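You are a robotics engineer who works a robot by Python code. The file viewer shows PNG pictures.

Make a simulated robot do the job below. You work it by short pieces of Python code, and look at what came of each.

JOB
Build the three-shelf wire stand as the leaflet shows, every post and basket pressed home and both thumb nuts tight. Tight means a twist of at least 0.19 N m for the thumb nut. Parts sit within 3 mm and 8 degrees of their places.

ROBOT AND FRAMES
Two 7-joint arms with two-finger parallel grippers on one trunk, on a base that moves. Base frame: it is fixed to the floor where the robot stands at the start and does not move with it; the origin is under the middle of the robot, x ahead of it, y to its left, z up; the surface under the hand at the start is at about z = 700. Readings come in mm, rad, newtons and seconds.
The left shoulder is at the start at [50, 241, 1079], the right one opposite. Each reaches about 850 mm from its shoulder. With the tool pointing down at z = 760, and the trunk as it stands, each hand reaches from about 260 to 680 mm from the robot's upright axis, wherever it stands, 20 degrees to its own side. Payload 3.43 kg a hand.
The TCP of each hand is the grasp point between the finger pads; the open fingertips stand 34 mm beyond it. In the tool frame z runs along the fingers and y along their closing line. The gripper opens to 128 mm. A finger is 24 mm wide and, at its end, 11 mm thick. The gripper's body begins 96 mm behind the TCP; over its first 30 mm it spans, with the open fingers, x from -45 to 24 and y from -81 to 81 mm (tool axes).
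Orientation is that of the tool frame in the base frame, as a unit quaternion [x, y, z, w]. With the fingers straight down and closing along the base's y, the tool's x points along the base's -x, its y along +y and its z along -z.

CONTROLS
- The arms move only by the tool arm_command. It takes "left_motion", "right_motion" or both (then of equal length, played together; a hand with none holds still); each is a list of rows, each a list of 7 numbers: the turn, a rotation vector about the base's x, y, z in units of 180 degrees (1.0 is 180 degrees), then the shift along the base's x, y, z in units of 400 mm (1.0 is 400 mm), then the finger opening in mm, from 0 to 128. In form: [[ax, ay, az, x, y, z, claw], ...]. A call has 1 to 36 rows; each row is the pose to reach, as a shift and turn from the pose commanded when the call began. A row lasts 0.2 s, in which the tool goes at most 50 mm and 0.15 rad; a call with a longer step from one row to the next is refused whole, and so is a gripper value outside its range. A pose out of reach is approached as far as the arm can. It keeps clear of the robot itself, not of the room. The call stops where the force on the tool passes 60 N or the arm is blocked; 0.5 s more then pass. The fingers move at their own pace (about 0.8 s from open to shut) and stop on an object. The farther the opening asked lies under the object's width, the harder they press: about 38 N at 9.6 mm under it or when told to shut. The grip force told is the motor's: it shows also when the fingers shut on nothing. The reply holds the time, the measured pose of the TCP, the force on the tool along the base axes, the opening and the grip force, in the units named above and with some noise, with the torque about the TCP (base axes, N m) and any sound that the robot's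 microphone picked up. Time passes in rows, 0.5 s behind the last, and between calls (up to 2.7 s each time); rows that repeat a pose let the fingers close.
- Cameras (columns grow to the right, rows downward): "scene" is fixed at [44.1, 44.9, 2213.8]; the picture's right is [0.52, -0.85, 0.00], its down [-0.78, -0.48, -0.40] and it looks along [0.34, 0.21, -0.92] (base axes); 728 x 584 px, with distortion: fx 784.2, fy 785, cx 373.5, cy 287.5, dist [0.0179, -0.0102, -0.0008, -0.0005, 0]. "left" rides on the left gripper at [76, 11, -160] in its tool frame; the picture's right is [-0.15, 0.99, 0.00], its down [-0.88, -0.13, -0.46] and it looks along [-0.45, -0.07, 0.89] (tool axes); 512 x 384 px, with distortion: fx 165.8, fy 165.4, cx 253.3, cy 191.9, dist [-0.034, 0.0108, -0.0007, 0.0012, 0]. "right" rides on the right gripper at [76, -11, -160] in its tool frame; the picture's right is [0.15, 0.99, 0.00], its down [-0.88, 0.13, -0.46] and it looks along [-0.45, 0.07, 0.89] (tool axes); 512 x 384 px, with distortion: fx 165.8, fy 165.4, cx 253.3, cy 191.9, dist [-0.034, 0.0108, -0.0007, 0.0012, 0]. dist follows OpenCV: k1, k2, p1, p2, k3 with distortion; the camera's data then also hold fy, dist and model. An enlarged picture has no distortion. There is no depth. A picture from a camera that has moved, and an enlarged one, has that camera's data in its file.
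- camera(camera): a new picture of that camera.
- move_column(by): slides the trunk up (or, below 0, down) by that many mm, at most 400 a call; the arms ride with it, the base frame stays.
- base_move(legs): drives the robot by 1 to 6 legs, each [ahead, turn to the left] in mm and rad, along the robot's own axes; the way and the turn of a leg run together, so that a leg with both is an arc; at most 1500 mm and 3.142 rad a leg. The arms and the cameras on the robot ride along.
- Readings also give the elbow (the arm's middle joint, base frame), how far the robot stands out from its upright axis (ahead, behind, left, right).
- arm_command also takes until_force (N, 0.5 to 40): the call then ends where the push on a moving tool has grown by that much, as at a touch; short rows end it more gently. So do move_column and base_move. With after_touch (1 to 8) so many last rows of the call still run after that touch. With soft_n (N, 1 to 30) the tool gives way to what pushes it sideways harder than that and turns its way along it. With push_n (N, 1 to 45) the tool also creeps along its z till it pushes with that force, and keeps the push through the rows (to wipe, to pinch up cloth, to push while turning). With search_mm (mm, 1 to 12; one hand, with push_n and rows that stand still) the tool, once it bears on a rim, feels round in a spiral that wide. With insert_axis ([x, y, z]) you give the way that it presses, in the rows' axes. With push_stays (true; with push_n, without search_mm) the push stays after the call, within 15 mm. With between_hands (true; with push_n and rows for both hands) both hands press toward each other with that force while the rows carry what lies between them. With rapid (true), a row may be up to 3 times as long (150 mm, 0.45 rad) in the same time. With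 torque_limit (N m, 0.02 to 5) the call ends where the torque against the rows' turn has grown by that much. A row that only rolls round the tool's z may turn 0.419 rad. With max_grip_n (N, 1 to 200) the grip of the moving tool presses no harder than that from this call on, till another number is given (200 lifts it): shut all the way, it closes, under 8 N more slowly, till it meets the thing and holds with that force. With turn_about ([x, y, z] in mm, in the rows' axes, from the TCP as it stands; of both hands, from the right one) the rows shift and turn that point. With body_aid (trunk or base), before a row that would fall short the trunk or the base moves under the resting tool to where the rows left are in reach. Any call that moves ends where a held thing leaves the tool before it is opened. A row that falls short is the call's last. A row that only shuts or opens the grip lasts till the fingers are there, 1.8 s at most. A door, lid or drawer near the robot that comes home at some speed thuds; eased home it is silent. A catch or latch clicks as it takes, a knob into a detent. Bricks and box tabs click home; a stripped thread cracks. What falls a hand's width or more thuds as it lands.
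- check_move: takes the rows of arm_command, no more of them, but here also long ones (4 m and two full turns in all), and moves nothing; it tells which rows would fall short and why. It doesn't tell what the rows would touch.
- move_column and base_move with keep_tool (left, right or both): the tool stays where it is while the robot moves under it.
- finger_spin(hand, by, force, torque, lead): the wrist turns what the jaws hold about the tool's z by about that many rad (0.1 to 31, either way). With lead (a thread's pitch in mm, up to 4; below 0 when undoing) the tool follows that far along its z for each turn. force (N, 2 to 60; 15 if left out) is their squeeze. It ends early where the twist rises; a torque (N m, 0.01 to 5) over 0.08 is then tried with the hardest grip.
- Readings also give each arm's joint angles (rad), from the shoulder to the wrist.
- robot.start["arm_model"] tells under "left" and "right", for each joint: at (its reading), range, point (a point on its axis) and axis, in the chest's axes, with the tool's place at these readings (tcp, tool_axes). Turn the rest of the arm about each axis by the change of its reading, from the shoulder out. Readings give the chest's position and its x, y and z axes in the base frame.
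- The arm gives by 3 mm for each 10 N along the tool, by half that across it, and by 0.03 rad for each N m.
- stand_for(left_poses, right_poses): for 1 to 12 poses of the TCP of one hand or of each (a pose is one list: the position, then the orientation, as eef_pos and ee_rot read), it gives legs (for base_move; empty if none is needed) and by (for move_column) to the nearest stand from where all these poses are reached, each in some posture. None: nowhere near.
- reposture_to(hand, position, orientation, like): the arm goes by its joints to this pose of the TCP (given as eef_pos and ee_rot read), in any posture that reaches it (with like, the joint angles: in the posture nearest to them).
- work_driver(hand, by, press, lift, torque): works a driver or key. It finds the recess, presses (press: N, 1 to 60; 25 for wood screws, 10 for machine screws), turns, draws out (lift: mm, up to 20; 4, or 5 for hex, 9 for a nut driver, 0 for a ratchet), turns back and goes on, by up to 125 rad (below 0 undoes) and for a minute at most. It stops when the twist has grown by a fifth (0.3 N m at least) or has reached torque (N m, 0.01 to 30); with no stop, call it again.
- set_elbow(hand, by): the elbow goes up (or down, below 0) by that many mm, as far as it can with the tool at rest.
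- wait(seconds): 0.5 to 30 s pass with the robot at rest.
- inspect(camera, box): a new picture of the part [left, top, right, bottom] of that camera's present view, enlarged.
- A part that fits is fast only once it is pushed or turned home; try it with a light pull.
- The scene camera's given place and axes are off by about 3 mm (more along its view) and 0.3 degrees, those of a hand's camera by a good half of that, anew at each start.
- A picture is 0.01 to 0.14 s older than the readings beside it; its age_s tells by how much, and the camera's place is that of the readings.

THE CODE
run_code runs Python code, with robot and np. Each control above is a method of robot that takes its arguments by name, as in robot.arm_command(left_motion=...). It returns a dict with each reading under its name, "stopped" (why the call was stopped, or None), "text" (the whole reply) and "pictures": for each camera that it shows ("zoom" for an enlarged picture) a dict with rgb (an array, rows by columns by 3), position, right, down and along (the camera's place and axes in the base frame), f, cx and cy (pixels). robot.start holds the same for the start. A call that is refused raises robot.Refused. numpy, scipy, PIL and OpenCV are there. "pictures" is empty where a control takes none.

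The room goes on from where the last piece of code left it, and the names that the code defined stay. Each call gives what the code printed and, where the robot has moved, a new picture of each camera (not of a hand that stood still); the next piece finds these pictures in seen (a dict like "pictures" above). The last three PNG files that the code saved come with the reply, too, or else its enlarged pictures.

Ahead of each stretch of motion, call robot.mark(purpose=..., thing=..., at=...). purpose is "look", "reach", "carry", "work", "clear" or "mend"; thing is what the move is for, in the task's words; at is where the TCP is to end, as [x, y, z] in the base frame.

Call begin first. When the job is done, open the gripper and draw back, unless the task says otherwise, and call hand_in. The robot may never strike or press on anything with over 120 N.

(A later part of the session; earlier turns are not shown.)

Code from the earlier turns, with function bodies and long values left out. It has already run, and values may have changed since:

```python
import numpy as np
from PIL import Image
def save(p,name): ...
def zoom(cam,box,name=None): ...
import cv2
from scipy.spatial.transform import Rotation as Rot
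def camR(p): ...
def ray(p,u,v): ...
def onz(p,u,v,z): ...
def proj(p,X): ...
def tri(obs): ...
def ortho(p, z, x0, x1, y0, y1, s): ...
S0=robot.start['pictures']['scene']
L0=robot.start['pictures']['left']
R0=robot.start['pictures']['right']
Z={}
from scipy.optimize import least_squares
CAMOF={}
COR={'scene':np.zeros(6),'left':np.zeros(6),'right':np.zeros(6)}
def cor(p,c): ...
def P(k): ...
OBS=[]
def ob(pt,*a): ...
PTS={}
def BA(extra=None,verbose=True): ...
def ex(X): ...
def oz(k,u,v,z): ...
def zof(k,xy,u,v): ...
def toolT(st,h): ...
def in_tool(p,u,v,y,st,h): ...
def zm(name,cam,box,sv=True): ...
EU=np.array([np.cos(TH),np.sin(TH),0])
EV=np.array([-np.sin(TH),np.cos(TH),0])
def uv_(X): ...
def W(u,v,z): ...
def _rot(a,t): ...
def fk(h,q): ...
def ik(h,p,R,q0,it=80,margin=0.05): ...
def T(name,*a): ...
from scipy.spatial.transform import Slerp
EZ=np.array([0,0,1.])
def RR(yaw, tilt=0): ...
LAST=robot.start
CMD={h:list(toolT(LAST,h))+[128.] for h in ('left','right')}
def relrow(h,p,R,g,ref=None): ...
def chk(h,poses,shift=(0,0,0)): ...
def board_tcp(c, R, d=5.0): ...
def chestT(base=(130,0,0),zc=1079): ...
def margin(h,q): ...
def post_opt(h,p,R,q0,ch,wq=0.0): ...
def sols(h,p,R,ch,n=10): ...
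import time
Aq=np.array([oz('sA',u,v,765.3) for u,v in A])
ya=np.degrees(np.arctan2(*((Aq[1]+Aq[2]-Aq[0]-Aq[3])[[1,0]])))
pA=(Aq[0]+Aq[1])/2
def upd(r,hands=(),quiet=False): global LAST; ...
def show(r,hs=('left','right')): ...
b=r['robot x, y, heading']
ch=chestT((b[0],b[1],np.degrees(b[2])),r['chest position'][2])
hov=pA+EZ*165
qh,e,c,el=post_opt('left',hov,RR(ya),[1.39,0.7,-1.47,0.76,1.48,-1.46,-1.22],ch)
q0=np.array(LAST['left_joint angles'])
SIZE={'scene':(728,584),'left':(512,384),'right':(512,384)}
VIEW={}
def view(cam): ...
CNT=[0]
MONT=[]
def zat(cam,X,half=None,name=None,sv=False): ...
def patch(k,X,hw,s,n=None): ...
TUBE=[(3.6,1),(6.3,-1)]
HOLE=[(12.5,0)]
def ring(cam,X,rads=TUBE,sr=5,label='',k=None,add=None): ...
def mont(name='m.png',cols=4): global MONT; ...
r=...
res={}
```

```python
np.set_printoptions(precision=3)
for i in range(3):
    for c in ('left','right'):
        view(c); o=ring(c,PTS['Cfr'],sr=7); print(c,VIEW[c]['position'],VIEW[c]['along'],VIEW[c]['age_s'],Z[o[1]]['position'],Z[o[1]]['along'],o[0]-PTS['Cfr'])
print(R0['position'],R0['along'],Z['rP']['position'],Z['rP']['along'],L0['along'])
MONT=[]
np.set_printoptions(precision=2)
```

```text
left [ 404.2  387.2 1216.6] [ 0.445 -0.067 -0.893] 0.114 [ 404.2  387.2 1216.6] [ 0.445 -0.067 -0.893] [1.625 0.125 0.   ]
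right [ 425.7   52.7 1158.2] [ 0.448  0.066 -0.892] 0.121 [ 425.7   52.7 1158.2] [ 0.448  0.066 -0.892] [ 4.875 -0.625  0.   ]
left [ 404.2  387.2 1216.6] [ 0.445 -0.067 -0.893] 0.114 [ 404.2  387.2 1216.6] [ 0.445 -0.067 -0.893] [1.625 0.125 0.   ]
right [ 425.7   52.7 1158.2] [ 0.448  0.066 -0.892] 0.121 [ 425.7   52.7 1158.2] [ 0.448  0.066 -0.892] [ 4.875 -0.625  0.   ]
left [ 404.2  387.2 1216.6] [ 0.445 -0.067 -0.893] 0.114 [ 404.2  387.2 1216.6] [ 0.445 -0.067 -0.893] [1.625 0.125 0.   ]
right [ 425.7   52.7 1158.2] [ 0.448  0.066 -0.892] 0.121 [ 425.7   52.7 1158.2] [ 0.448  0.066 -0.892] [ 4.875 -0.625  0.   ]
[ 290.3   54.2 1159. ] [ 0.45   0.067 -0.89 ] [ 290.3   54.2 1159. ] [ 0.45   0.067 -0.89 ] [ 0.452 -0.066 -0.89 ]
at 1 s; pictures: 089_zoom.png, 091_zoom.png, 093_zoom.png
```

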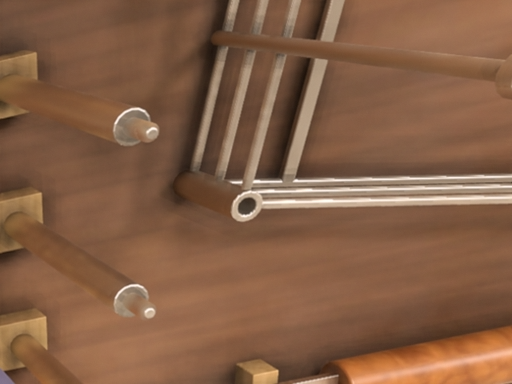

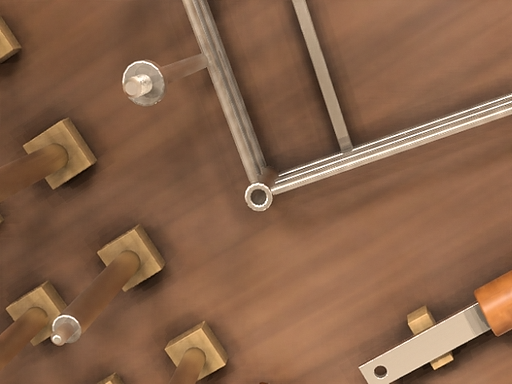

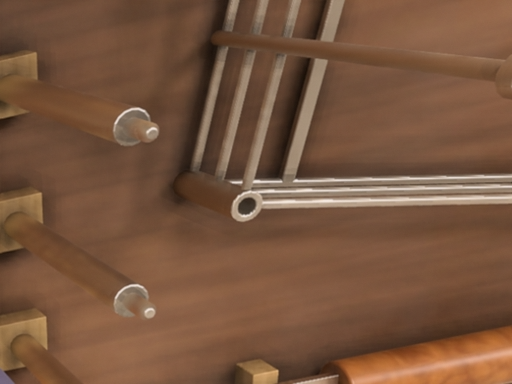

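```python
for (c,n),o in res.items():
    if o: OBS.append((n,o[1],o[2],o[3]))
def plan(h,wps,vm=45,am=0.135,sm=1.2):
    # wps: list of (p,R,g); dense path with rounded corners
    P_=[CMD[h][0]]+[np.array(w[0],float) for w in wps]; R_=[CMD[h][1]]+[w[1] for w in wps]; G=[CMD[h][2]]+[w[2] for w in wps]
    T=[0]
    for i in range(1,len(P_)):
        ang=Rot.from_matrix(R_[i]@R_[i-1].T).magnitude()
        v=wps[i-1][3] if len(wps[i-1])>3 else vm
        T.append(T[-1]+max(np.linalg.norm(P_[i]-P_[i-1])/v,ang/(am*min(1,v/vm*2)),abs(G[i]-G[i-1])/40,0.05))
    T=np.array(T); dt=0.05; pad=2.0*sm
    t=np.arange(-pad,T[-1]+pad+dt,dt); tc=np.clip(t,0,T[-1])
    pos=np.array([np.interp(tc,T,np.array(P_)[:,k]) for k in range(3)]).T
    q=Slerp(T,Rot.from_matrix(np.array(R_)))(tc).as_quat()
    for i in range(1,len(q)):
        if q[i]@q[i-1]<0: q[i]*=-1
    g=np.interp(tc,T,G); n=max(1,int(round(sm/dt)))|1; ker=np.hanning(2*n+1); ker/=ker.sum()
    f=lambda a: np.array([np.convolve(np.r_[[a[0,k]]*n,a[:,k],[a[-1,k]]*n],ker,'valid') for k in range(a.shape[1])]).T
    pos=f(pos); q=f(q); q/=np.linalg.norm(q,axis=1)[:,None]
    m=(t>=-sm*0.6)&(t<=T[-1]+sm*0.6); pos,q,g=pos[m],q[m],g[m]
    pos[-1]=P_[-1]; q[-1]=Rot.from_matrix(R_[-1]).as_quat(); g[-1]=G[-1]
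    return pos,q,g,(len(pos)-1)*dt
def mkrows(left=None,right=None,hold=0,**kw):
    pl={h:plan(h,w,**kw) for h,w in (('left',left),('right',right)) if w}
    N=int(np.ceil(max(p[3] for p in pl.values()))); out={}
    for h,(pos,q,g,Tt) in pl.items():
        idx=np.round(np.arange(1,N+1)/N*(len(pos)-1)).astype(int)
        rows=[relrow(h,pos[i],Rot.from_quat(q[i]).as_matrix(),float(np.clip(g[i],0,128))) for i in idx]
        out[h+'_motion']=rows+[rows[-1]]*hold
    return out
def go(left=None,right=None,hold=0,vm=45,sm=1.2,check=True,quiet=False,**opts):
    rows=mkrows(left,right,hold,vm=vm,sm=sm)
    if check:
        t=robot.check_move(**rows)['text']
        if 'every row is in reach' not in t: raise RuntimeError('CHECK: '+t)
    r=robot.arm_command(**rows,**opts)
    for h,w in (('left',left),('right',right)):
        if w:
            CMD[h][2]=w[-1][2]
            if r['stopped'] or any(k in opts for k in ('push_n','soft_n','search_mm')): CMD[h][0],CMD[h][1]=toolT(r,h)
            else: CMD[h][0],CMD[h][1]=np.array(w[-1][0],float),w[-1][1]
    upd(r,quiet=True)
    if not quiet: show(r,[h for h,w in (('left',left),('right',right)) if w])
    return r
def mark(purpose,thing,at): robot.mark(purpose=purpose,thing=thing,at=[float(round(x,1)) for x in at])
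def repost(h,p,R,like):
    r=robot.reposture_to(hand=h,position=[float(x) for x in p],orientation=[float(x) for x in Rot.from_matrix(R).as_quat()],like=[float(x) for x in like])
    CMD[h][0],CMD[h][1]=np.array(p,float),R; return upd(r)
mark('reach','footed basket',pA)
repost('left',hov,RR(ya),qh)
```

```text
t 5.7 stopped: None base [130.6, -1.8, 0.001] chest [132.4, 0.3, 1077.9]
  left [723.5 425.9 917.4] err [-1.6 -0.2  1.4] [ 0. -3.  3.] F [-0.5, -1.2, 0.3] T [-0.01, 0.04, 0.02] w 128.1 0.0 q [ 1.89  0.69 -2.02  0.81  1.91 -1.56 -1.22]
  right [498.1  66.8 999.6] err [-2.4  1.6  0.3] [ 0. -6.  2.] F [-0.3, 0.4, -0.7] T [0.0, -0.02, 0.0] w 128.4 0.1 q [ 1.68 -0.04 -1.18  1.52  1.68 -1.96  1.61]
at 6 s; pictures: scene, left
```

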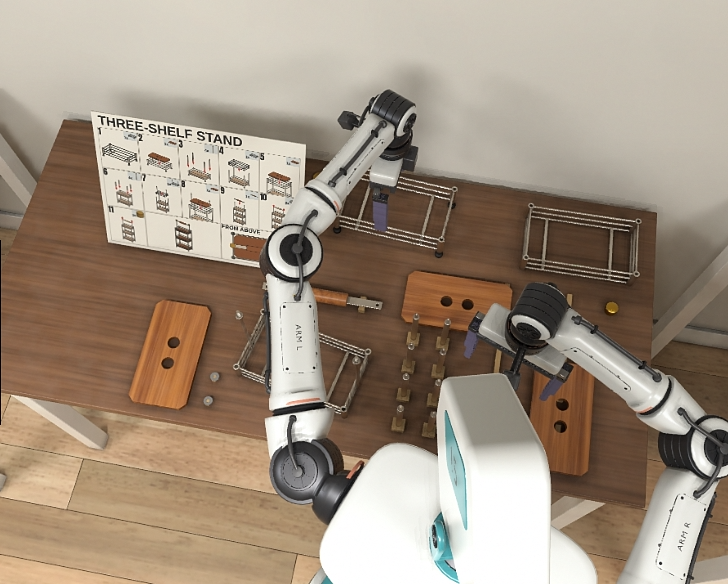

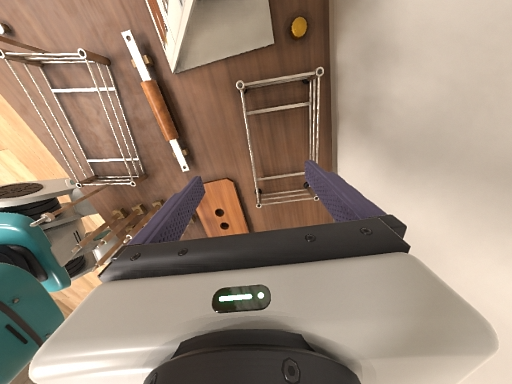

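```python
for n,X in zip(['Anl','Anr','Afr','Afl'],Aq):
    PTS[n]=X.copy(); o=ring('scene',X,k='sA',add=n)
for c in SIZE: view(c)
print(VIEW['left']['position'],VIEW['right']['position'])
for n in ['Anl','Anr','Afr','Afl','Cnl','Cnr','Cfr','Cfl']:
    o=ring('left',PTS[n],add=n,sr=7); print(n,o and o[0]-PTS[n])
for n in ['B2hl','B2hr']:
    o=ring('left',PTS[n],HOLE,add=n,sr=7); print(n,o and o[0]-PTS[n])
for n in ['Cnl','Cnr','Cfr','Cfl']:
    o=ring('right',PTS[n],add=n,sr=7); print(n,o and o[0]-PTS[n])
for n in ['B2hl','B2hr','B3n','B3f']:
    o=ring('right',PTS[n],HOLE,add=n,sr=7); print(n,o and o[0]-PTS[n])
mont(cols=8)
```

```text
[ 712.3  503.1 1077. ] [ 422.9   53.8 1159.3]
Anl [-5.12 -0.75  0.  ]
Anr [-4.   -2.75  0.  ]
Afr [-2.25 -2.    0.  ]
Afl [-4.25 -0.25  0.  ]
Cnl [-5.25 -1.38  0.  ]
Cnr [-5.5  -1.88  0.  ]
Cfr [-4.5  -1.75  0.  ]
Cfl [-4.62 -1.12  0.  ]
B2hl [-4.2 -2.6  0. ]
B2hr [-3.4 -1.8  0. ]
Cnl [1.62 0.12 0.  ]
Cnr [0.75 0.5  0.  ]
Cfr [1.   0.12 0.  ]
Cfl [1.75 0.   0.  ]
B2hl [1. 0. 0.]
B2hr [ 0.8 -0.2  0. ]
B3n [-0.6  0.4  0. ]
B3f [0.  0.2 0. ]
at 6 s; pictures: m.png
```

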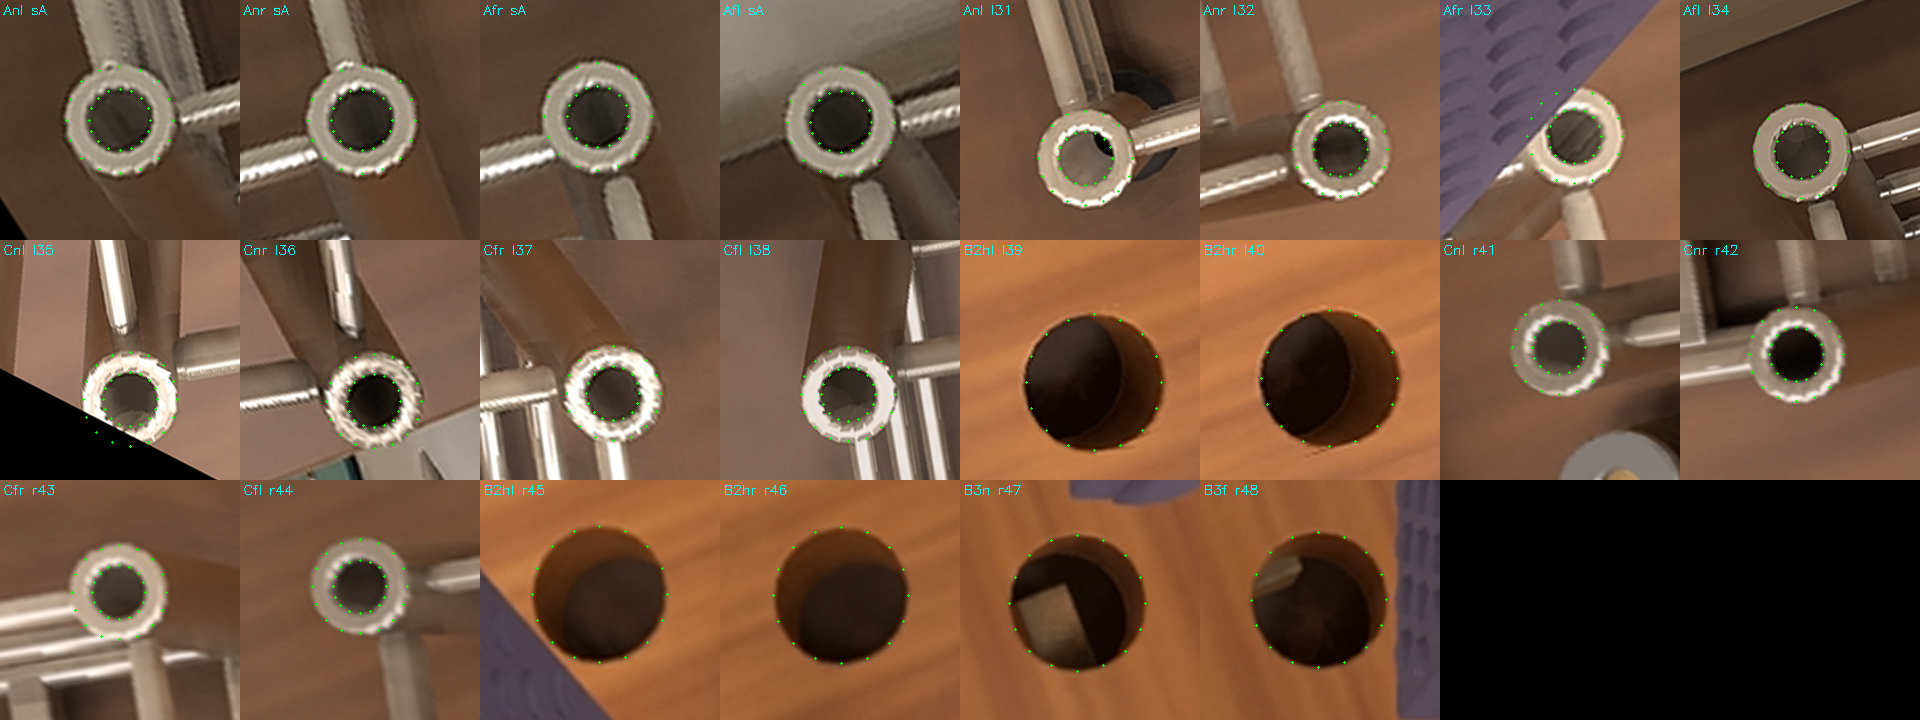

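```python
from scipy.sparse import lil_matrix
def vkey(k): return CAMOF[k]+str(np.round(Z[k]['position'],1)) if CAMOF[k]!='scene' else None
VC={}; VPRI={}
def P(k,own=True):
    c=COR[CAMOF[k]].copy()
    if own and vkey(k) in VC: c=c+VC[vkey(k)]
    return cor(Z[k],c)
GROUPS=[['Cnl','Cnr','Cfr','Cfl'],['Anl','Anr','Afr','Afl'],['L1t','R1t','R2t','L3t','L4t','R3t','R4t'],['L1s','R1s','L3s','L4s','R3s','R4s'],['W1','W2'],['B1hn','B1c1','B1c2']]
VERT=[(n+'t',n+'s') for n in ['L1','R1','L3','L4','R3','R4']]
RECTS=[['Cnl','Cnr','Cfr','Cfl'],['Anl','Anr','Afr','Afl']]
DIM=np.array([227.6,124.3])
def BA(verbose=True,sr=0.002,sp=0.6):
    global DIM
    names=sorted({o[0] for o in OBS}); idx={n:i for i,n in enumerate(names)}
    cams=['scene','left','right']; vk=list(dict.fromkeys(vkey(o[1]) for o in OBS if vkey(o[1])))
    ks=list(dict.fromkeys(o[1] for o in OBS)); ki={k:i for i,k in enumerate(ks)}
    Rs=np.array([camR(cor(Z[k],np.zeros(6))) for k in ks]); Ps=np.array([Z[k]['position'] for k in ks]); F=np.array([[Z[k]['f'],Z[k]['cx'],Z[k]['cy']] for k in ks])
    ci=np.array([cams.index(CAMOF[k]) for k in ks]); vi=np.array([vk.index(vkey(k))+1 if vkey(k) else 0 for k in ks])
    ok=np.array([ki[o[1]] for o in OBS]); op=np.array([idx[o[0]] for o in OBS]); ouv=np.array([o[2:] for o in OBS],float)
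    nv=len(vk); n0=18+6*nv
    x0=np.r_[np.concatenate([COR[c] for c in cams]),np.concatenate([VC.get(v,np.zeros(6)) for v in vk]),np.ravel([PTS[n] for n in names]),DIM]
    pri=np.r_[[.0052]*3,[3,3,6],[.003]*3,[1.8]*3,[.003]*3,[1.8]*3,np.concatenate([np.r_[[sr]*3,[sp]*3]*VPRI.get(v,1) for v in vk])]
    def res(x):
        X=x[n0:-2].reshape(-1,3); c=x[:18].reshape(3,6)[ci]+np.r_[np.zeros(6),x[18:n0]].reshape(-1,6)[vi]
        R2=Rot.from_rotvec(c[:,:3]).as_matrix()@Rs; p2=Ps+np.einsum('kji,kj->ki',Rs,c[:,3:])
        cc=np.einsum('oij,oj->oi',R2[ok],X[op]-p2[ok]); uv=cc[:,:2]/cc[:,2:]*F[ok,:1]+F[ok,1:]
        d=(uv-ouv).ravel()/0.8; d=np.sign(d)*np.sqrt(8*(np.sqrt(1+d*d/4)-1)+1e-18)
        r=[x[:n0]/pri,d]
        for g in GROUPS:
            z=np.array([X[idx[n]][2] for n in g if n in idx]); r.append((z-z.mean())/0.2 if len(z) else z)
        for a,b in VERT:
            if a in idx and b in idx: r.append((X[idx[a]][:2]-X[idx[b]][:2])/0.4)
        for g in RECTS:
            if all(n in idx for n in g):
                q=X[[idx[n] for n in g]]; r.append((np.linalg.norm(q-np.roll(q,-1,0),axis=1)-np.r_[x[-2:],x[-2:]])/0.1); r.append([(np.linalg.norm(q[0]-q[2])-np.linalg.norm(q[1]-q[3]))/0.1])
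        return np.concatenate(r)
    s=least_squares(res,x0,x_scale=np.r_[pri,np.ones(len(x0)-n0)],max_nfev=25)
    for i,c in enumerate(cams): COR[c]=s.x[6*i:6*i+6]
    for i,v in enumerate(vk): VC[v]=s.x[18+6*i:24+6*i]
    for n in names: PTS[n]=s.x[n0:-2].reshape(-1,3)[idx[n]]
    DIM=s.x[-2:]; r=s.fun[n0:n0+2*len(OBS)].reshape(-1,2)*0.8
    if verbose:
        for c in cams: print(c,COR[c][:3]*1000,COR[c][3:])
        for v in vk[-verbose if verbose>1 else 0:]: print('  ',v,VC[v][:3]*1000,VC[v][3:])
        print('DIM',DIM,'rms',np.sqrt((r**2).mean()),[(o[0],o[1],rr.round(1)) for o,rr in zip(OBS,r) if np.abs(rr).max()>2.2])
    return s
VPRI[vkey('l9')]=2.5; VPRI[vkey('r17')]=2.5
t=time.time(); s=BA(); print(time.time()-t)
for n in PTS: print(n,PTS[n])
for st,pc in ((robot.start,{'left':L0,'right':R0}),(LAST,VIEW)):
  for h in ('left','right'):
    p,R=toolT(st,h); print(h,R.T@(pc[h]['position']-p),(R.T@camR(pc[h]).T).T.ravel().round(4).tolist())
```

```text
scene [-4.49  0.56  2.64] [-0.86 -1.59  7.15]
left [-1.45 -0.49 -0.54] [ 0.75 -2.19 -1.17]
right [1.71 1.42 1.52] [2.06 0.74 0.07]
   left[ 267.3  387.1 1217.1] [ 0.83 -0.53  0.53] [-0.22 -0.07 -0.27]
   right[ 290.3   54.2 1159. ] [ 1.47  1.   -0.87] [0.07 0.15 0.18]
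   left[ 404.2  387.2 1216.6] [-0.67 -0.15  0.25] [-0.32 -0.82 -1.87]
   right[ 425.7   52.7 1158.2] [-2.4  -0.12  2.41] [ 1.48 -1.78 -1.29]
   left[ 712.3  503.1 1077. ] [-1.37  0.33 -0.81] [ 0.35 -0.04  0.44]
   right[ 422.9   53.8 1159.3] [-0.33 -0.35  1.16] [-0.08  0.22  0.04]
DIM [226.29 124.06] rms 0.4477168261052851 []
0.8405611515045166
B1c1 [156.48 667.04 709.58]
B1c2 [191.15 581.76 709.58]
B1hn [254.17 656.94 709.59]
B2hl [661.98 248.51 713.71]
B2hr [677.92 207.58 715.47]
Cfr [473.34 322.12 748.99]
Cnl [312.95 524.26 748.99]
Cnr [351.07 301.21 749.03]
CrodR [412.84 308.56 867.88]
Hh [577.69 364.66 719.33]
L1s [389.41 200.49 828.34]
L1t [389.62 200.49 840.94]
L3s [501.43 244.24 828.35]
L3t [501.46 244.34 840.91]
L4s [557.21 266.18 828.3 ]
L4t [557.34 266.14 840.9 ]
R1s [411.3  144.69 828.37]
R1t [411.2  145.06 840.84]
R2t [467.65 166.46 840.89]
R3s [523.34 188.57 828.34]
R3t [523.42 188.61 840.86]
R4s [578.94 210.03 828.32]
R4t [579.05 210.27 840.87]
W1 [234.25 543.46 707.93]
W2 [280.81 561.45 707.93]
Cfl [435.24 545.16 749.06]
B3n [547.34 -67.15 718.8 ]
B3f [588.47 -51.23 718.6 ]
Anl [689.28 535.18 769.15]
Anr [753.73 318.25 769.12]
Afr [872.65 353.58 769.16]
Afl [808.2  570.51 769.14]
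left [  75.28   11.65 -158.7 ] [-0.1469, 0.9892, 0.0, -0.88, -0.1307, -0.4565, -0.4516, -0.067, 0.8897]
right [  76.2  -13.3 -159.4] [0.1469, 0.9892, 0.0004, -0.8807, 0.131, -0.4552, -0.4503, 0.0666, 0.8904]
left [  77.12   11.74 -159.6 ] [-0.1449, 0.9895, -0.0011, -0.8793, -0.1293, -0.4584, -0.4537, -0.0655, 0.8887]
right [  75.2  -13.  -159.7] [0.1454, 0.9894, 0.0004, -0.8806, 0.1296, -0.4558, -0.4511, 0.0659, 0.8901]
at 6 s; pictures: none, as the robot has not moved
```

```python
MS={'left':[],'right':[]}
def sample_mount(h,st=None,pc=None):
    p,R=toolT(st or LAST,h); pc=pc or VIEW[h]; MS[h].append((R.T@(pc['position']-p),R.T@camR(pc).T))
for st,pc in ((robot.start,{'left':L0,'right':R0}),(LAST,VIEW)):
    for h in ('left','right'): sample_mount(h,st,pc[h])
def yawof(d): return np.degrees(np.arctan2(d[1],d[0]))
for h in ('left','right'): CMD[h][0],CMD[h][1]=toolT(LAST,h)
pA=(PTS['Anl']+PTS['Anr'])/2; pA[2]=752; ya=yawof(PTS['Anr']+PTS['Afr']-PTS['Anl']-PTS['Afl']); print(pA,ya)
cb=(PTS['B3n']+PTS['B3f'])/2; yb=yawof(PTS['B3f']-PTS['B3n'])+90; Rb=RR(yb,40); pb=board_tcp(cb,Rb); print(cb,yb,pb)
mark('reach','first board',pb)
r=go(left=[(pA+EZ*60,RR(ya),40),(pA,RR(ya),40,25)],right=[(pb+np.array([0,0,110]),RR(yb-15,33),50),(pb+EZ*20,Rb,33,30)])
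```

```text
[721.51 426.71 752.  ] -73.45251320973219
[567.9  -59.19 718.7 ] 111.16389743587355 [572.79 -71.82 747.46]
t 11.2 stopped: None base [130.6, -1.8, 0.001] chest [131.5, -0.8, 1086.7]
  left [724.4 427.5 756.7] err [2.89 0.79 4.7 ] [  0. -13.  -5.] F [-1.5, -1.8, 9.6] T [0.14, -0.38, -0.05] w 39.4 0.0 q [ 1.55  0.69 -1.98  0.79  1.86 -1.26 -1.23]
  right [574.  -72.7 767.7] err [ 1.21 -0.88  0.24] [ 1.  0. -3.] F [0.5, -1.2, 0.7] T [-0.01, -0.01, 0.02] w 33.1 0.0 q [ 1.03  0.65 -1.21  1.52  1.8  -1.29 -1.24]
  >> left joints allow a turn about the tool's z of: [1.745, -4.363]
  >> right joints allow a turn about the tool's z of: [4.363, -1.745]
at 11 s; pictures: scene, right, left
```

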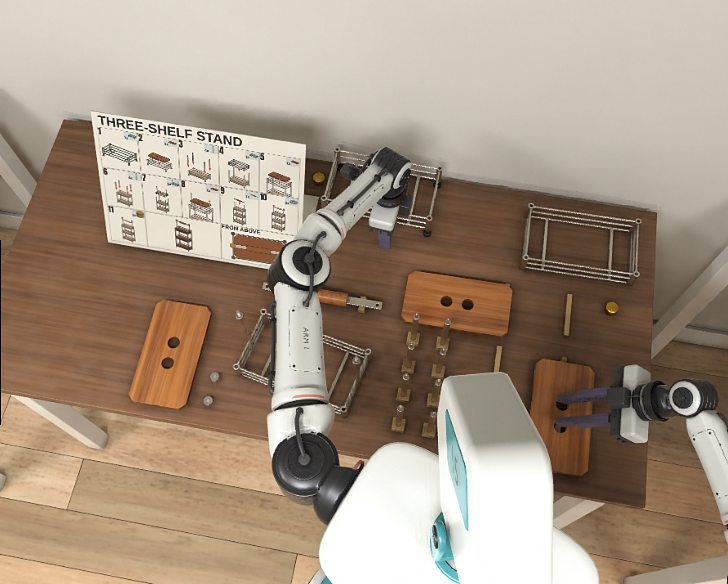

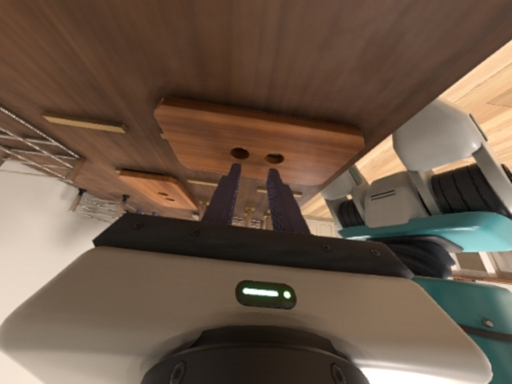

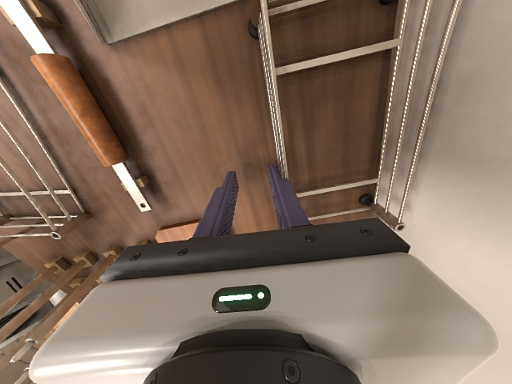

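```python
for c in SIZE: view(c)
zm('sA2','scene',[310,135,460,255]); zm('lA2','left',[200,0,512,250]); zm('lA3','left',[215,130,335,220])
print(LAST['text'])
```

```text
time: 11.2
left_eef_pos: [724.4, 427.5, 756.7]
left_ee_rot: [0.6, 0.8, 0.004, 0.005]
left_wrist_force: [-1.5, -1.8, 9.6]
left_torque: [0.14, -0.38, -0.05]
left_gripper_width: 39.4
left_gripper_force: 0.0
left_joint angles: [1.555, 0.691, -1.979, 0.789, 1.864, -1.257, -1.23]
left_elbow: [433.1, 423.9, 1075.3]
right_eef_pos: [574.0, -72.7, 767.7]
right_ee_rot: [0.774, -0.532, -0.282, -0.194]
right_wrist_force: [0.5, -1.2, 0.7]
right_torque: [-0.01, -0.01, 0.02]
right_gripper_width: 33.1
right_gripper_force: 0.0
right_joint angles: [1.028, 0.654, -1.213, 1.524, 1.805, -1.29, -1.244]
right_elbow: [405.0, -416.0, 962.0]
left joints allow a turn about the tool's z of: [1.745, -4.363]
right joints allow a turn about the tool's z of: [4.363, -1.745]
trunk travel left (down, up): [-250.0, 151.0]
robot x, y, heading: [130.6, -1.8, 0.001]
stands out: [660.0, 280.0, 525.0, 487.0]
chest position: [131.5, -0.8, 1086.7]
chest axes: [[1.0, -0.0015, 0.0012], [0.0015, 1.0, 0.0009], [-0.0012, -0.0009, 1.0]]
at 11 s; pictures: sA2.png, lA2.png, lA3.png
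```

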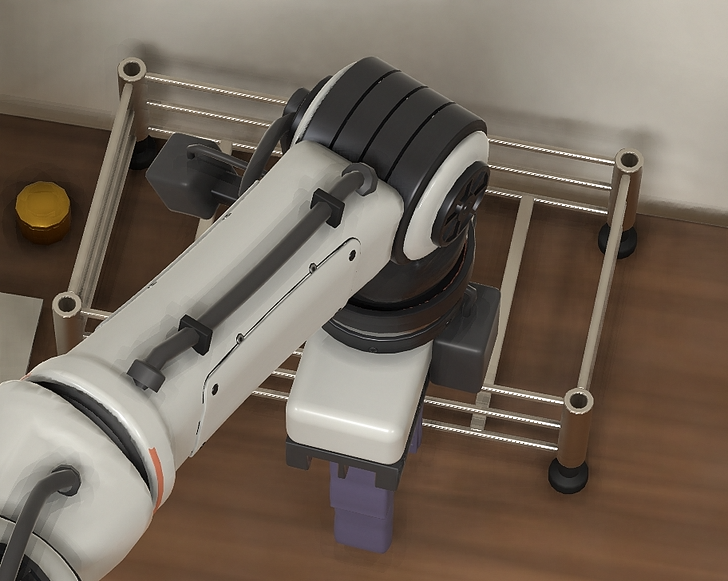

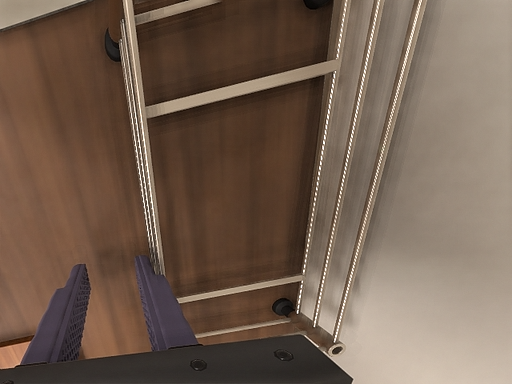

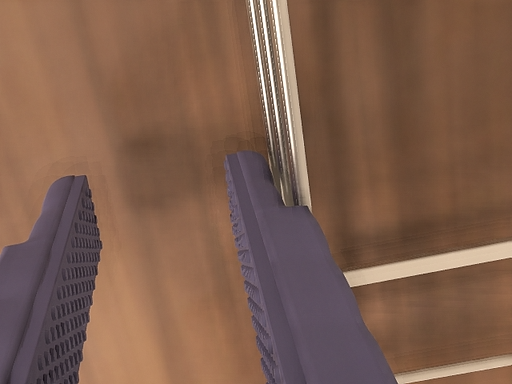

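```python
sv={h:list(CMD[h]) for h in CMD}
CMD['left']=[np.array([723.5,425.9,917.4]),RR(-73.4),128.]; CMD['right']=[np.array([498.1,66.8,999.6]),RR(0),128.]
rows=mkrows(left=[(pA+EZ*60,RR(ya),40),(pA,RR(ya),40,25)],right=[(pb+np.array([0,0,110]),RR(yb-15,33),50),(pb+EZ*20,Rb,33,30)])
print(np.array(rows['left_motion'])*[180,180,180,400,400,400,1])
CMD=sv
A2=[(67,304),(578,401),(628,160),(131,69)]
q=np.array([oz('sA2',u,v,769.1) for u,v in A2]); print(q,uv_(q),np.linalg.norm(q-np.roll(q,-1,0),axis=1))
print(uv_(np.array([PTS[n] for n in ['Anl','Anr','Afr','Afl']])))
```

```text
[[   0.      0.     -0.     -0.05    0.02   -2.62  128.  ]
 [   0.      0.     -0.     -0.16    0.06   -8.35  128.  ]
 [   0.      0.     -0.01   -0.32    0.13  -16.69  116.73]
 [   0.      0.     -0.01   -0.56    0.23  -29.81  103.58]
 [   0.      0.     -0.02   -0.85    0.35  -45.01   90.44]
 [   0.      0.     -0.03   -1.15    0.47  -60.73   77.29]
 [   0.      0.     -0.04   -1.44    0.58  -76.22   64.14]
 [   0.      0.     -0.04   -1.68    0.68  -90.77   51.  ]
 [   0.      0.     -0.05   -1.86    0.76 -103.66   40.  ]
 [   0.      0.     -0.05   -1.95    0.79 -113.2    40.  ]
 [   0.      0.     -0.05   -1.99    0.81 -122.91   40.  ]
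 [   0.      0.     -0.05   -1.99    0.81 -131.83   40.  ]
 [   0.      0.     -0.05   -1.99    0.81 -140.57   40.  ]
 [   0.      0.     -0.05   -1.99    0.81 -149.     40.  ]
 [   0.      0.     -0.05   -1.99    0.81 -155.33   40.  ]
 [   0.      0.     -0.05   -1.99    0.81 -160.85   40.  ]
 [   0.      0.     -0.05   -1.99    0.81 -163.99   40.  ]
 [   0.      0.     -0.05   -1.99    0.81 -165.4    40.  ]]
[[709.05 577.66 769.1 ]
 [784.12 364.44 769.1 ]
 [900.91 406.3  769.1 ]
 [825.59 619.43 769.1 ]] [[870.45 280.64]
 [862.94  54.71]
 [986.96  51.29]
 [994.2  277.22]] [226.05 124.07 226.05 123.8 ]
[[836.6  248.24]
 [817.85  22.71]
 [941.48  12.44]
 [960.23 237.95]]
at 11 s; pictures: none, as the robot has not moved
```

```python
for h in ('left','right'): sample_mount(h)
for n in ['B3n','B3f']:
    o=ring('right',PTS[n],HOLE,add=n,sr=7); print(n,o and o[0]-PTS[n])
for n in ['B2hl','B2hr']:
    o=ring('scene',PTS[n],HOLE,label=n,sr=7); print(n,o and o[0]-PTS[n])
mont()
for z in (1100,1200): print('trunk',z,[onz(cor(S0,COR['scene']),u,v,z) for u,v in [(375,452),(400,444),(435,452)]])
pA2=(q[0]+q[1])/2; pA2[2]=754; ya2=yawof(q[1]+q[2]-q[0]-q[3]); print(pA2,ya2)
for dx in (0,15,25,35):
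    print(dx,chk('left',[(pA2+EZ*60,RR(ya2)),(pA2,RR(ya2))],(dx,0,0)))
for dx in (0,30):
  for yw in (-90,-68.7,21,111):
    print('L1',dx,yw,chk('left',[(np.array([520,300,950]),RR(yw)),(np.array([389.5,200.5,950]),RR(yw)),(np.array([389.5,200.5,790]),RR(yw))],(dx,0,0)))
    print('R1',dx,yw,chk('right',[(np.array([500,-50,950]),RR(yw)),(np.array([411.3,144.8,950]),RR(yw)),(np.array([411.3,144.8,790]),RR(yw))],(dx,0,0)))
zm('rF3','right',[215,125,301,190])
```

```text
B3n [-1.2 -4.4  0. ]
B3f [-1.6 -4.2  0. ]
B2hl [0.  0.2 0. ]
B2hr [0. 0. 0.]
trunk 1100 [array([ 248.78,  168.73, 1100.  ]), array([ 277.04,  144.47, 1100.  ]), array([ 293.25,   96.55, 1100.  ])]
trunk 1200 [array([ 230.59,  157.82, 1200.  ]), array([ 256.3 ,  135.75, 1200.  ]), array([ 271.06,   92.16, 1200.  ])]
[746.58 471.05 754.  ] -70.57027512967568
0 left hand would fall short: row 2 (row 2: joint 4 at its end (1 is at the shoulder); short by 60.0 mm and 0.0 rad; the last pose is in reach with the trunk moved by -100.0 mm; with body_aid the robot looks for a place from which the rows are in reach)
15 every row is in reach
25 every row is in reach
35 every row is in reach
L1 0 -90 left hand would fall short: row 3 (row 3: joint 4 at its end (1 is at the shoulder); short by 131.0 mm and 0.0 rad; the last pose is in reach with the trunk moved by 50.0 mm; with body_aid the robot looks for a place from which the rows are in reach)
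R1 0 -90 right hand would fall short: row 1, 2 (row 1: joint 6, 7 at its end (1 is at the shoulder); short by 12.0 mm and 0.192 rad; another posture of the arm reaches the last pose; with body_aid the robot looks for a place from which the rows are in reach)
L1 0 -68.7 left hand would fall short: row 3 (row 3: joint 4 at its end (1 is at the shoulder); short by 135.0 mm and 0.0 rad; the last pose is in reach with the trunk moved by 50.0 mm; with body_aid the robot looks for a place from which the rows are in reach)
R1 0 -68.7 right hand would fall short: row 3 (row 3: the arm would meet the robot's body; short by 33.0 mm and 0.0 rad; another posture of the arm reaches the last pose; with body_aid the robot looks for a place from which the rows are in reach)
L1 0 21 left hand would fall short: row 3 (row 3: joint 4 at its end (1 is at the shoulder); short by 140.0 mm and 0.0 rad; the last pose is in reach with the trunk moved by 50.0 mm; with body_aid the robot looks for a place from which the rows are in reach)
R1 0 21 every row is in reach
L1 0 111 left hand would fall short: row 1, 2, 3 (row 1: joint 7 at its end (1 is at the shoulder); short by 58.0 mm and 0.576 rad; the last pose is in reach with the trunk moved by 50.0 mm; with body_aid the robot looks for a place from which the rows are in reach)
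R1 0 111 every row is in reach
L1 30 -90 left hand would fall short: row 2, 3 (row 2: joint 4 at its end (1 is at the shoulder); short by 29.0 mm and 0.0 rad; the last pose is in reach with the trunk moved by 100.0 mm; with body_aid the robot looks for a place from which the rows are in reach)
R1 30 -90 every row is in reach
L1 30 -68.7 left hand would fall short: row 2, 3 (row 2: joint 4 at its end (1 is at the shoulder); short by 29.0 mm and 0.0 rad; the last pose is in reach with the trunk moved by 100.0 mm; with body_aid the robot looks for a place from which the rows are in reach)
R1 30 -68.7 right hand would fall short: row 3 (row 3: the arm would meet the robot's body; short by 135.0 mm and 0.0 rad; another posture of the arm reaches the last pose; with body_aid the robot looks for a place from which the rows are in reach)
L1 30 21 left hand would fall short: row 2, 3 (row 2: joint 4 at its end (1 is at the shoulder); short by 31.0 mm and 0.0 rad; the last pose is in reach with the trunk moved by 100.0 mm; with body_aid the robot looks for a place from which the rows are in reach)
R1 30 21 every row is in reach
L1 30 111 left hand would fall short: row 1, 2, 3 (row 1: joint 7 at its end (1 is at the shoulder); short by 56.0 mm and 0.524 rad; the last pose is in reach with the trunk moved by 100.0 mm; with body_aid the robot looks for a place from which the rows are in reach)
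R1 30 111 every row is in reach
at 11 s; pictures: scene, m.png, rF3.png
```

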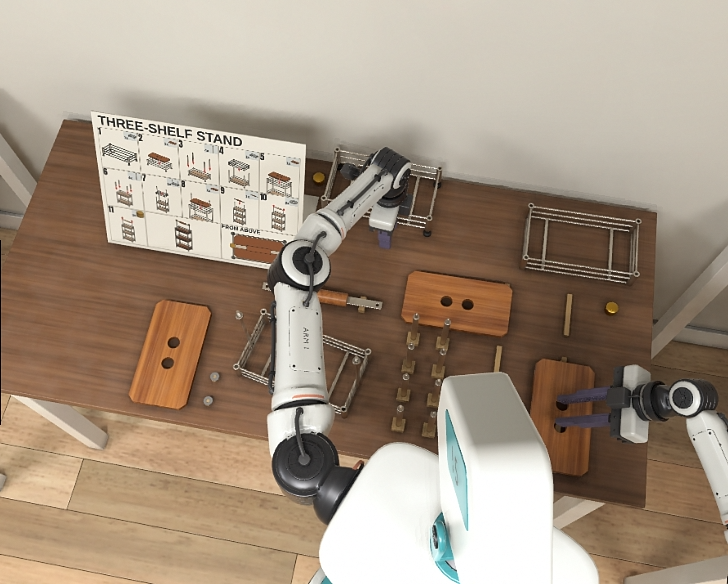

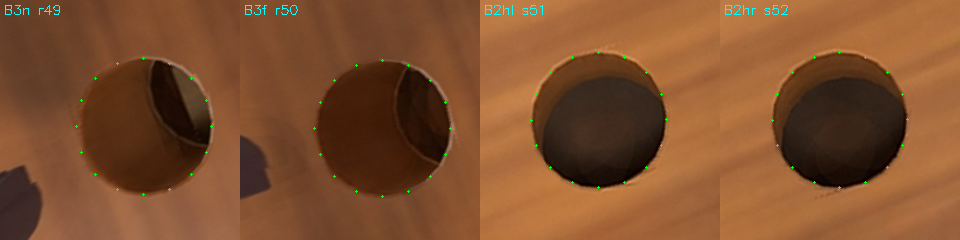

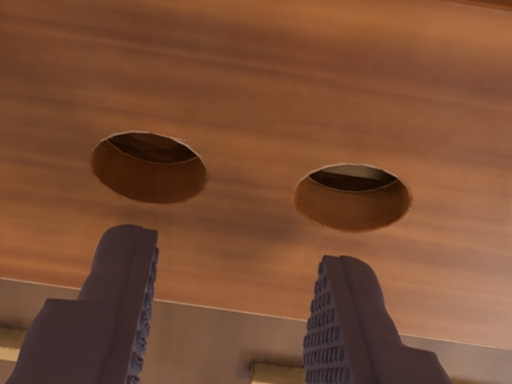

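```python
s=BA(sr=0.0012,sp=0.4)
for n in ['B3n','B3f','Cfr','L4s','Anl']: print(n,PTS[n])
for h in MS: print(h,[m[0] for m in MS[h]])
MNT={h:(np.mean([m[0] for m in MS[h]],0),Rot.from_matrix(np.array([m[1] for m in MS[h]])).mean().as_matrix()) for h in MS}
def clean(h):
    pc=VIEW[h]; R=camR(cor(pc,np.zeros(6))).T@MNT[h][1].T; return np.array(pc['position'])-R@MNT[h][0],R
p,R=clean('right'); print(p,toolT(LAST,'right')[0])
for uv,y in (((157,231),-16.55),((323,256),16.55)):
    o,d=ray(P('rF3'),*uv); o=R.T@(o-p); d=R.T@d
    print([o+d*(z-o[2])/d[2] for z in (34,37)])
```

```text
scene [-3.99  0.56  2.06] [-0.65 -1.3   3.43]
left [-2.12 -0.   -1.08] [ 1.04 -2.9  -0.59]
right [1.3  1.83 1.57] [ 0.73 -0.34  0.28]
   left[ 267.3  387.1 1217.1] [0.25 0.21 0.54] [-0.22 -0.1  -0.36]
   right[ 290.3   54.2 1159. ] [ 0.69  0.34 -0.61] [0.04 0.12 0.1 ]
   left[ 404.2  387.2 1216.6] [-1.27  0.57  0.68] [-0.33 -0.46 -1.91]
   right[ 425.7   52.7 1158.2] [-2.83 -0.66  1.76] [ 1.37 -1.61 -1.03]
   left[ 712.3  503.1 1077. ] [-0.39 -0.3  -0.82] [0.32 0.03 0.64]
   right[ 422.9   53.8 1159.3] [-0.11 -0.45  0.5 ] [0.03 0.09 0.04]
   right[ 642.  -220.1  840.6] [0.08 0.51 0.08] [-0.26  0.03  0.04]
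DIM [227.11 124.49] rms 0.47083188941049375 []
B3n [546.84 -69.06 716.41]
B3f [588.09 -53.02 716.36]
Cfr [472.83 321.7  746.76]
L4s [557.15 265.59 825.95]
Anl [689.59 535.43 767.04]
left [array([  75.28,   11.65, -158.7 ]), array([  77.12,   11.74, -159.6 ]), array([  76.12,   12.45, -159.6 ])]
right [array([  76.2,  -13.3, -159.4]), array([  75.2,  -13. , -159.7]), array([  77.09,  -10.71, -160.02])]
[572.75 -74.13 767.41] [574.  -72.7 767.7]
[array([ 13.47, -18.09,  34.  ]), array([ 12.49, -18.19,  37.  ])]
[array([13.24, 16.76, 34.  ]), array([12.26, 17.21, 37.  ])]
at 11 s; pictures: none, as the robot has not moved
```

```python
mark('mend','footed basket',pA2+EZ*65)
CMD['left'][0],CMD['left'][1]=pA.copy(),RR(ya)
r=go(left=[(pA+EZ*20-EU*3,RR(ya),40,20),(pA+EZ*70-EU*3+EV*5,RR(ya),44,25)])
r=upd(robot.base_move(legs=[[25,0.0]],keep_tool='right'),('left','right'))
```

```text
t 12.8 stopped: None base [130.6, -1.8, 0.001] chest [133.4, 1.0, 1086.8]
  left [718.4 430.5 820.4] err [ 1.51  0.22 -1.6 ] [ 4.  2. -5.] F [0.0, -1.3, -0.8] T [0.02, 0.04, -0.02] w 44.3 0.0 q [ 1.68  0.75 -1.95  0.88  1.83 -1.39 -1.2 ]
  >> left joints allow a turn about the tool's z of: [1.745, -4.189]
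t 14.1 stopped: None base [156.5, -0.1, -0.003] chest [157.7, -1.0, 1086.6]
  left [744.7 430.7 820.4] err [0. 0. 0.] [0. 0. 0.] F [0.1, 0.3, 0.0] T [-0.01, -0.03, -0.02] w 44.3 0.2 q [ 1.68  0.75 -1.95  0.88  1.83 -1.39 -1.2 ]
  right [574.2 -72.8 766.1] err [0. 0. 0.] [0. 0. 0.] F [-0.4, 0.5, -0.6] T [-0.02, 0.01, -0.01] w 33.1 0.0 q [ 1.    0.71 -1.21  1.64  1.78 -1.26 -1.19]
at 14 s; pictures: scene, left
```

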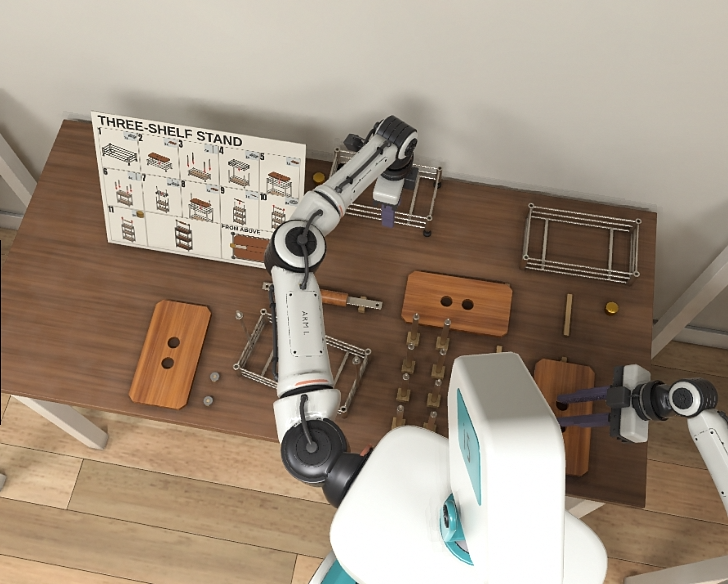

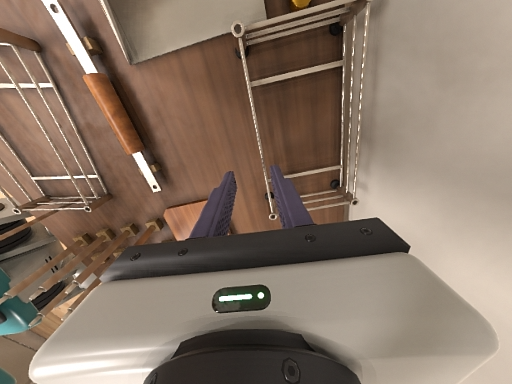

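```python
def look(*hs):
    for c in hs:
        view(c)
        if c!='scene' and c+'_eef_pos' in LAST: sample_mount(c)
    global MNT
    MNT={h:(np.mean([m[0] for m in MS[h]],0),Rot.from_matrix(np.array([m[1] for m in MS[h]])).mean().as_matrix()) for h in MS}
def sync(*hs):
    for h in hs: CMD[h][0],CMD[h][1]=clean(h)
look('scene','left','right'); print(clean('left')[0],clean('right')[0])
zA=PTS['Anl'][2]; q=np.array([oz('sA2',u,v,zA) for u,v in A2])
for i in range(4):
    for c in ('scene','left'):
        o=ring(c,q[i],label='A%d'%i); print(i,c,o and o[0])
oo=[ring('right',PTS[n],HOLE,label=n)[0] for n in ['B3n','B3f']]; print(oo)
mont(cols=5)
```

```text
[742.42 431.51 820.32] [572.87 -74.19 766.7 ]
0 scene [713.43 581.21 767.04]
0 left [708.43 578.46 767.04]
1 scene [784.88 363.95 767.04]
1 left [783.5  365.7  767.04]
2 scene [902.18 405.38 767.04]
2 left [900.06 407.01 767.04]
3 scene [826.61 619.53 767.04]
3 left None
[array([544.84, -69.46, 716.41]), array([586.29, -53.22, 716.36])]
at 14 s; pictures: m.png
```

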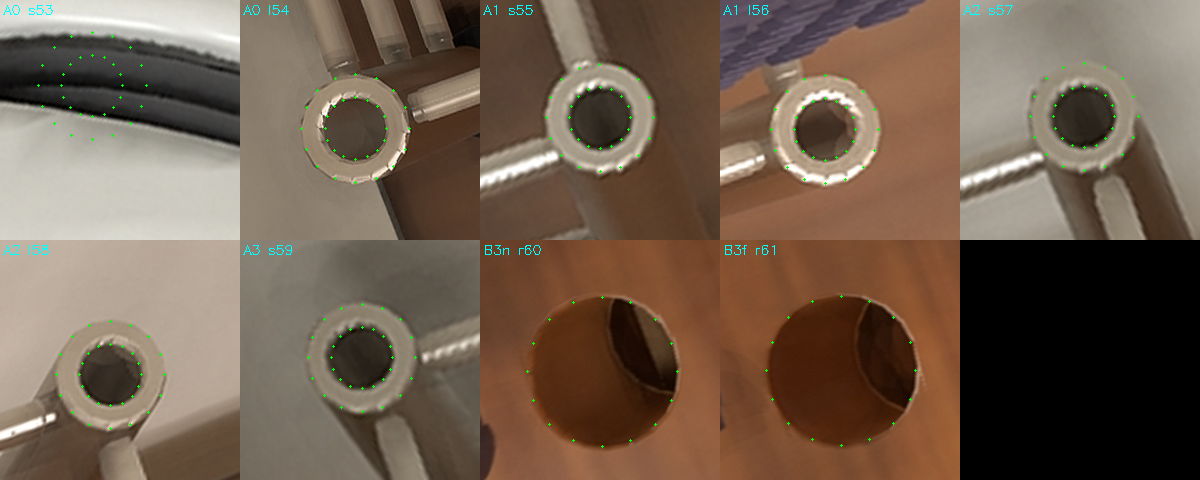

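```python
sync('left','right')
pA2=np.array([747.3,471.3,751.]); ya2=-70.6
cb=np.array([566.8,-61.1,716.4]); Rb=RR(111.3,40); pb=board_tcp(cb,Rb,5.5)
mark('reach','footed basket',pA2)
r=go(left=[(pA2+EZ*60,RR(ya2),44,25)])
r=go(left=[(pA2,RR(ya2),44,12)],right=[(pb,Rb,33,8)],until_force=5)
```

```text
t 15.2 stopped: None base [156.5, -0.1, -0.003] chest [157.8, -1.0, 1086.6]
  left [748.1 469.2 811.6] err [ 0.8 -2.1  0.6] [-3.  2. -0.] F [0.5, 0.0, 0.6] T [-0.01, 0.0, -0.01] w 44.3 0.1 q [ 1.62  0.71 -1.91  0.66  1.84 -1.41 -1.31]
  >> left joints allow a turn about the tool's z of: [1.571, -4.363]
t 18.8 stopped: None base [156.5, -0.1, -0.003] chest [157.7, -1.0, 1086.6]
  left [747.9 470.1 750.3] err [ 0.6 -1.2 -0.7] [-0.  3. -0.] F [1.3, -0.3, 0.3] T [-0.01, -0.01, 0.03] w 44.3 0.0 q [ 1.48  0.67 -1.87  0.58  1.84 -1.32 -1.34]
  right [572.2 -72.  745.6] err [0.45 1.8  0.94] [ 2.  1. -4.] F [0.7, 0.7, 0.2] T [0.0, -0.02, 0.02] w 33.1 0.1 q [ 0.96  0.7  -1.22  1.62  1.76 -1.23 -1.22]
  >> left joints allow a turn about the tool's z of: [1.571, -4.363]
  >> right joints allow a turn about the tool's z of: [4.712, -1.745]
at 19 s; pictures: scene, right, left
```

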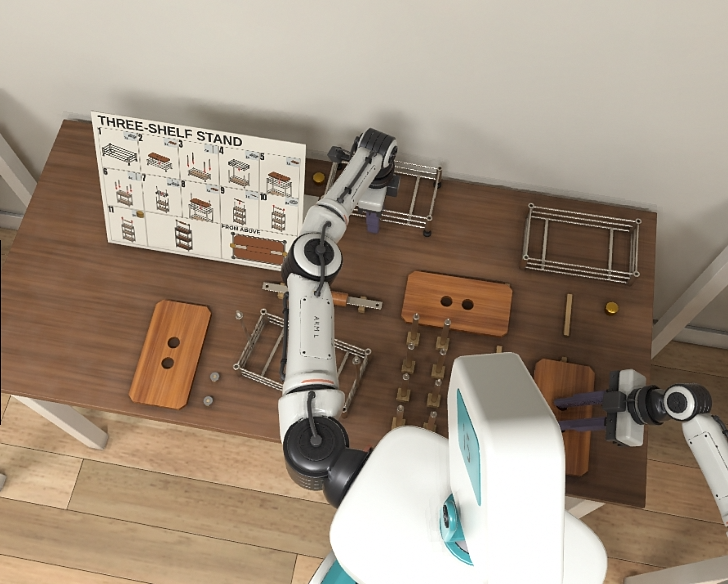

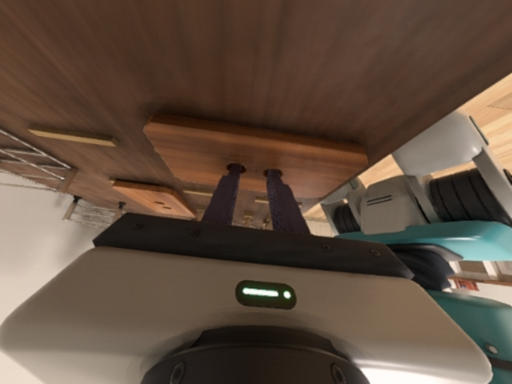

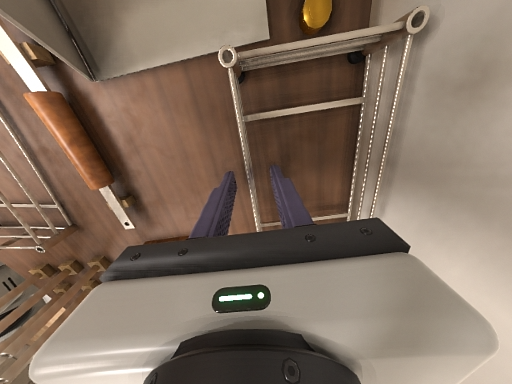

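```python
look('scene','left','right'); print(clean('left')[0],clean('right')[0],pb)
zm('rF4','right',[215,140,301,204]); zm('sF4','scene',[545,385,605,440])
oo=[ring('right',PTS[n],HOLE,label=n)[0] for n in ['B3n','B3f']]; print(oo); mont()
```

```text
[747.59 470.51 751.1 ] [571.27 -73.06 745.08] [571.75 -73.8  744.66]
[array([545.44, -68.86, 716.41]), array([587.09, -52.62, 716.36])]
at 19 s; pictures: rF4.png, sF4.png, m.png
```

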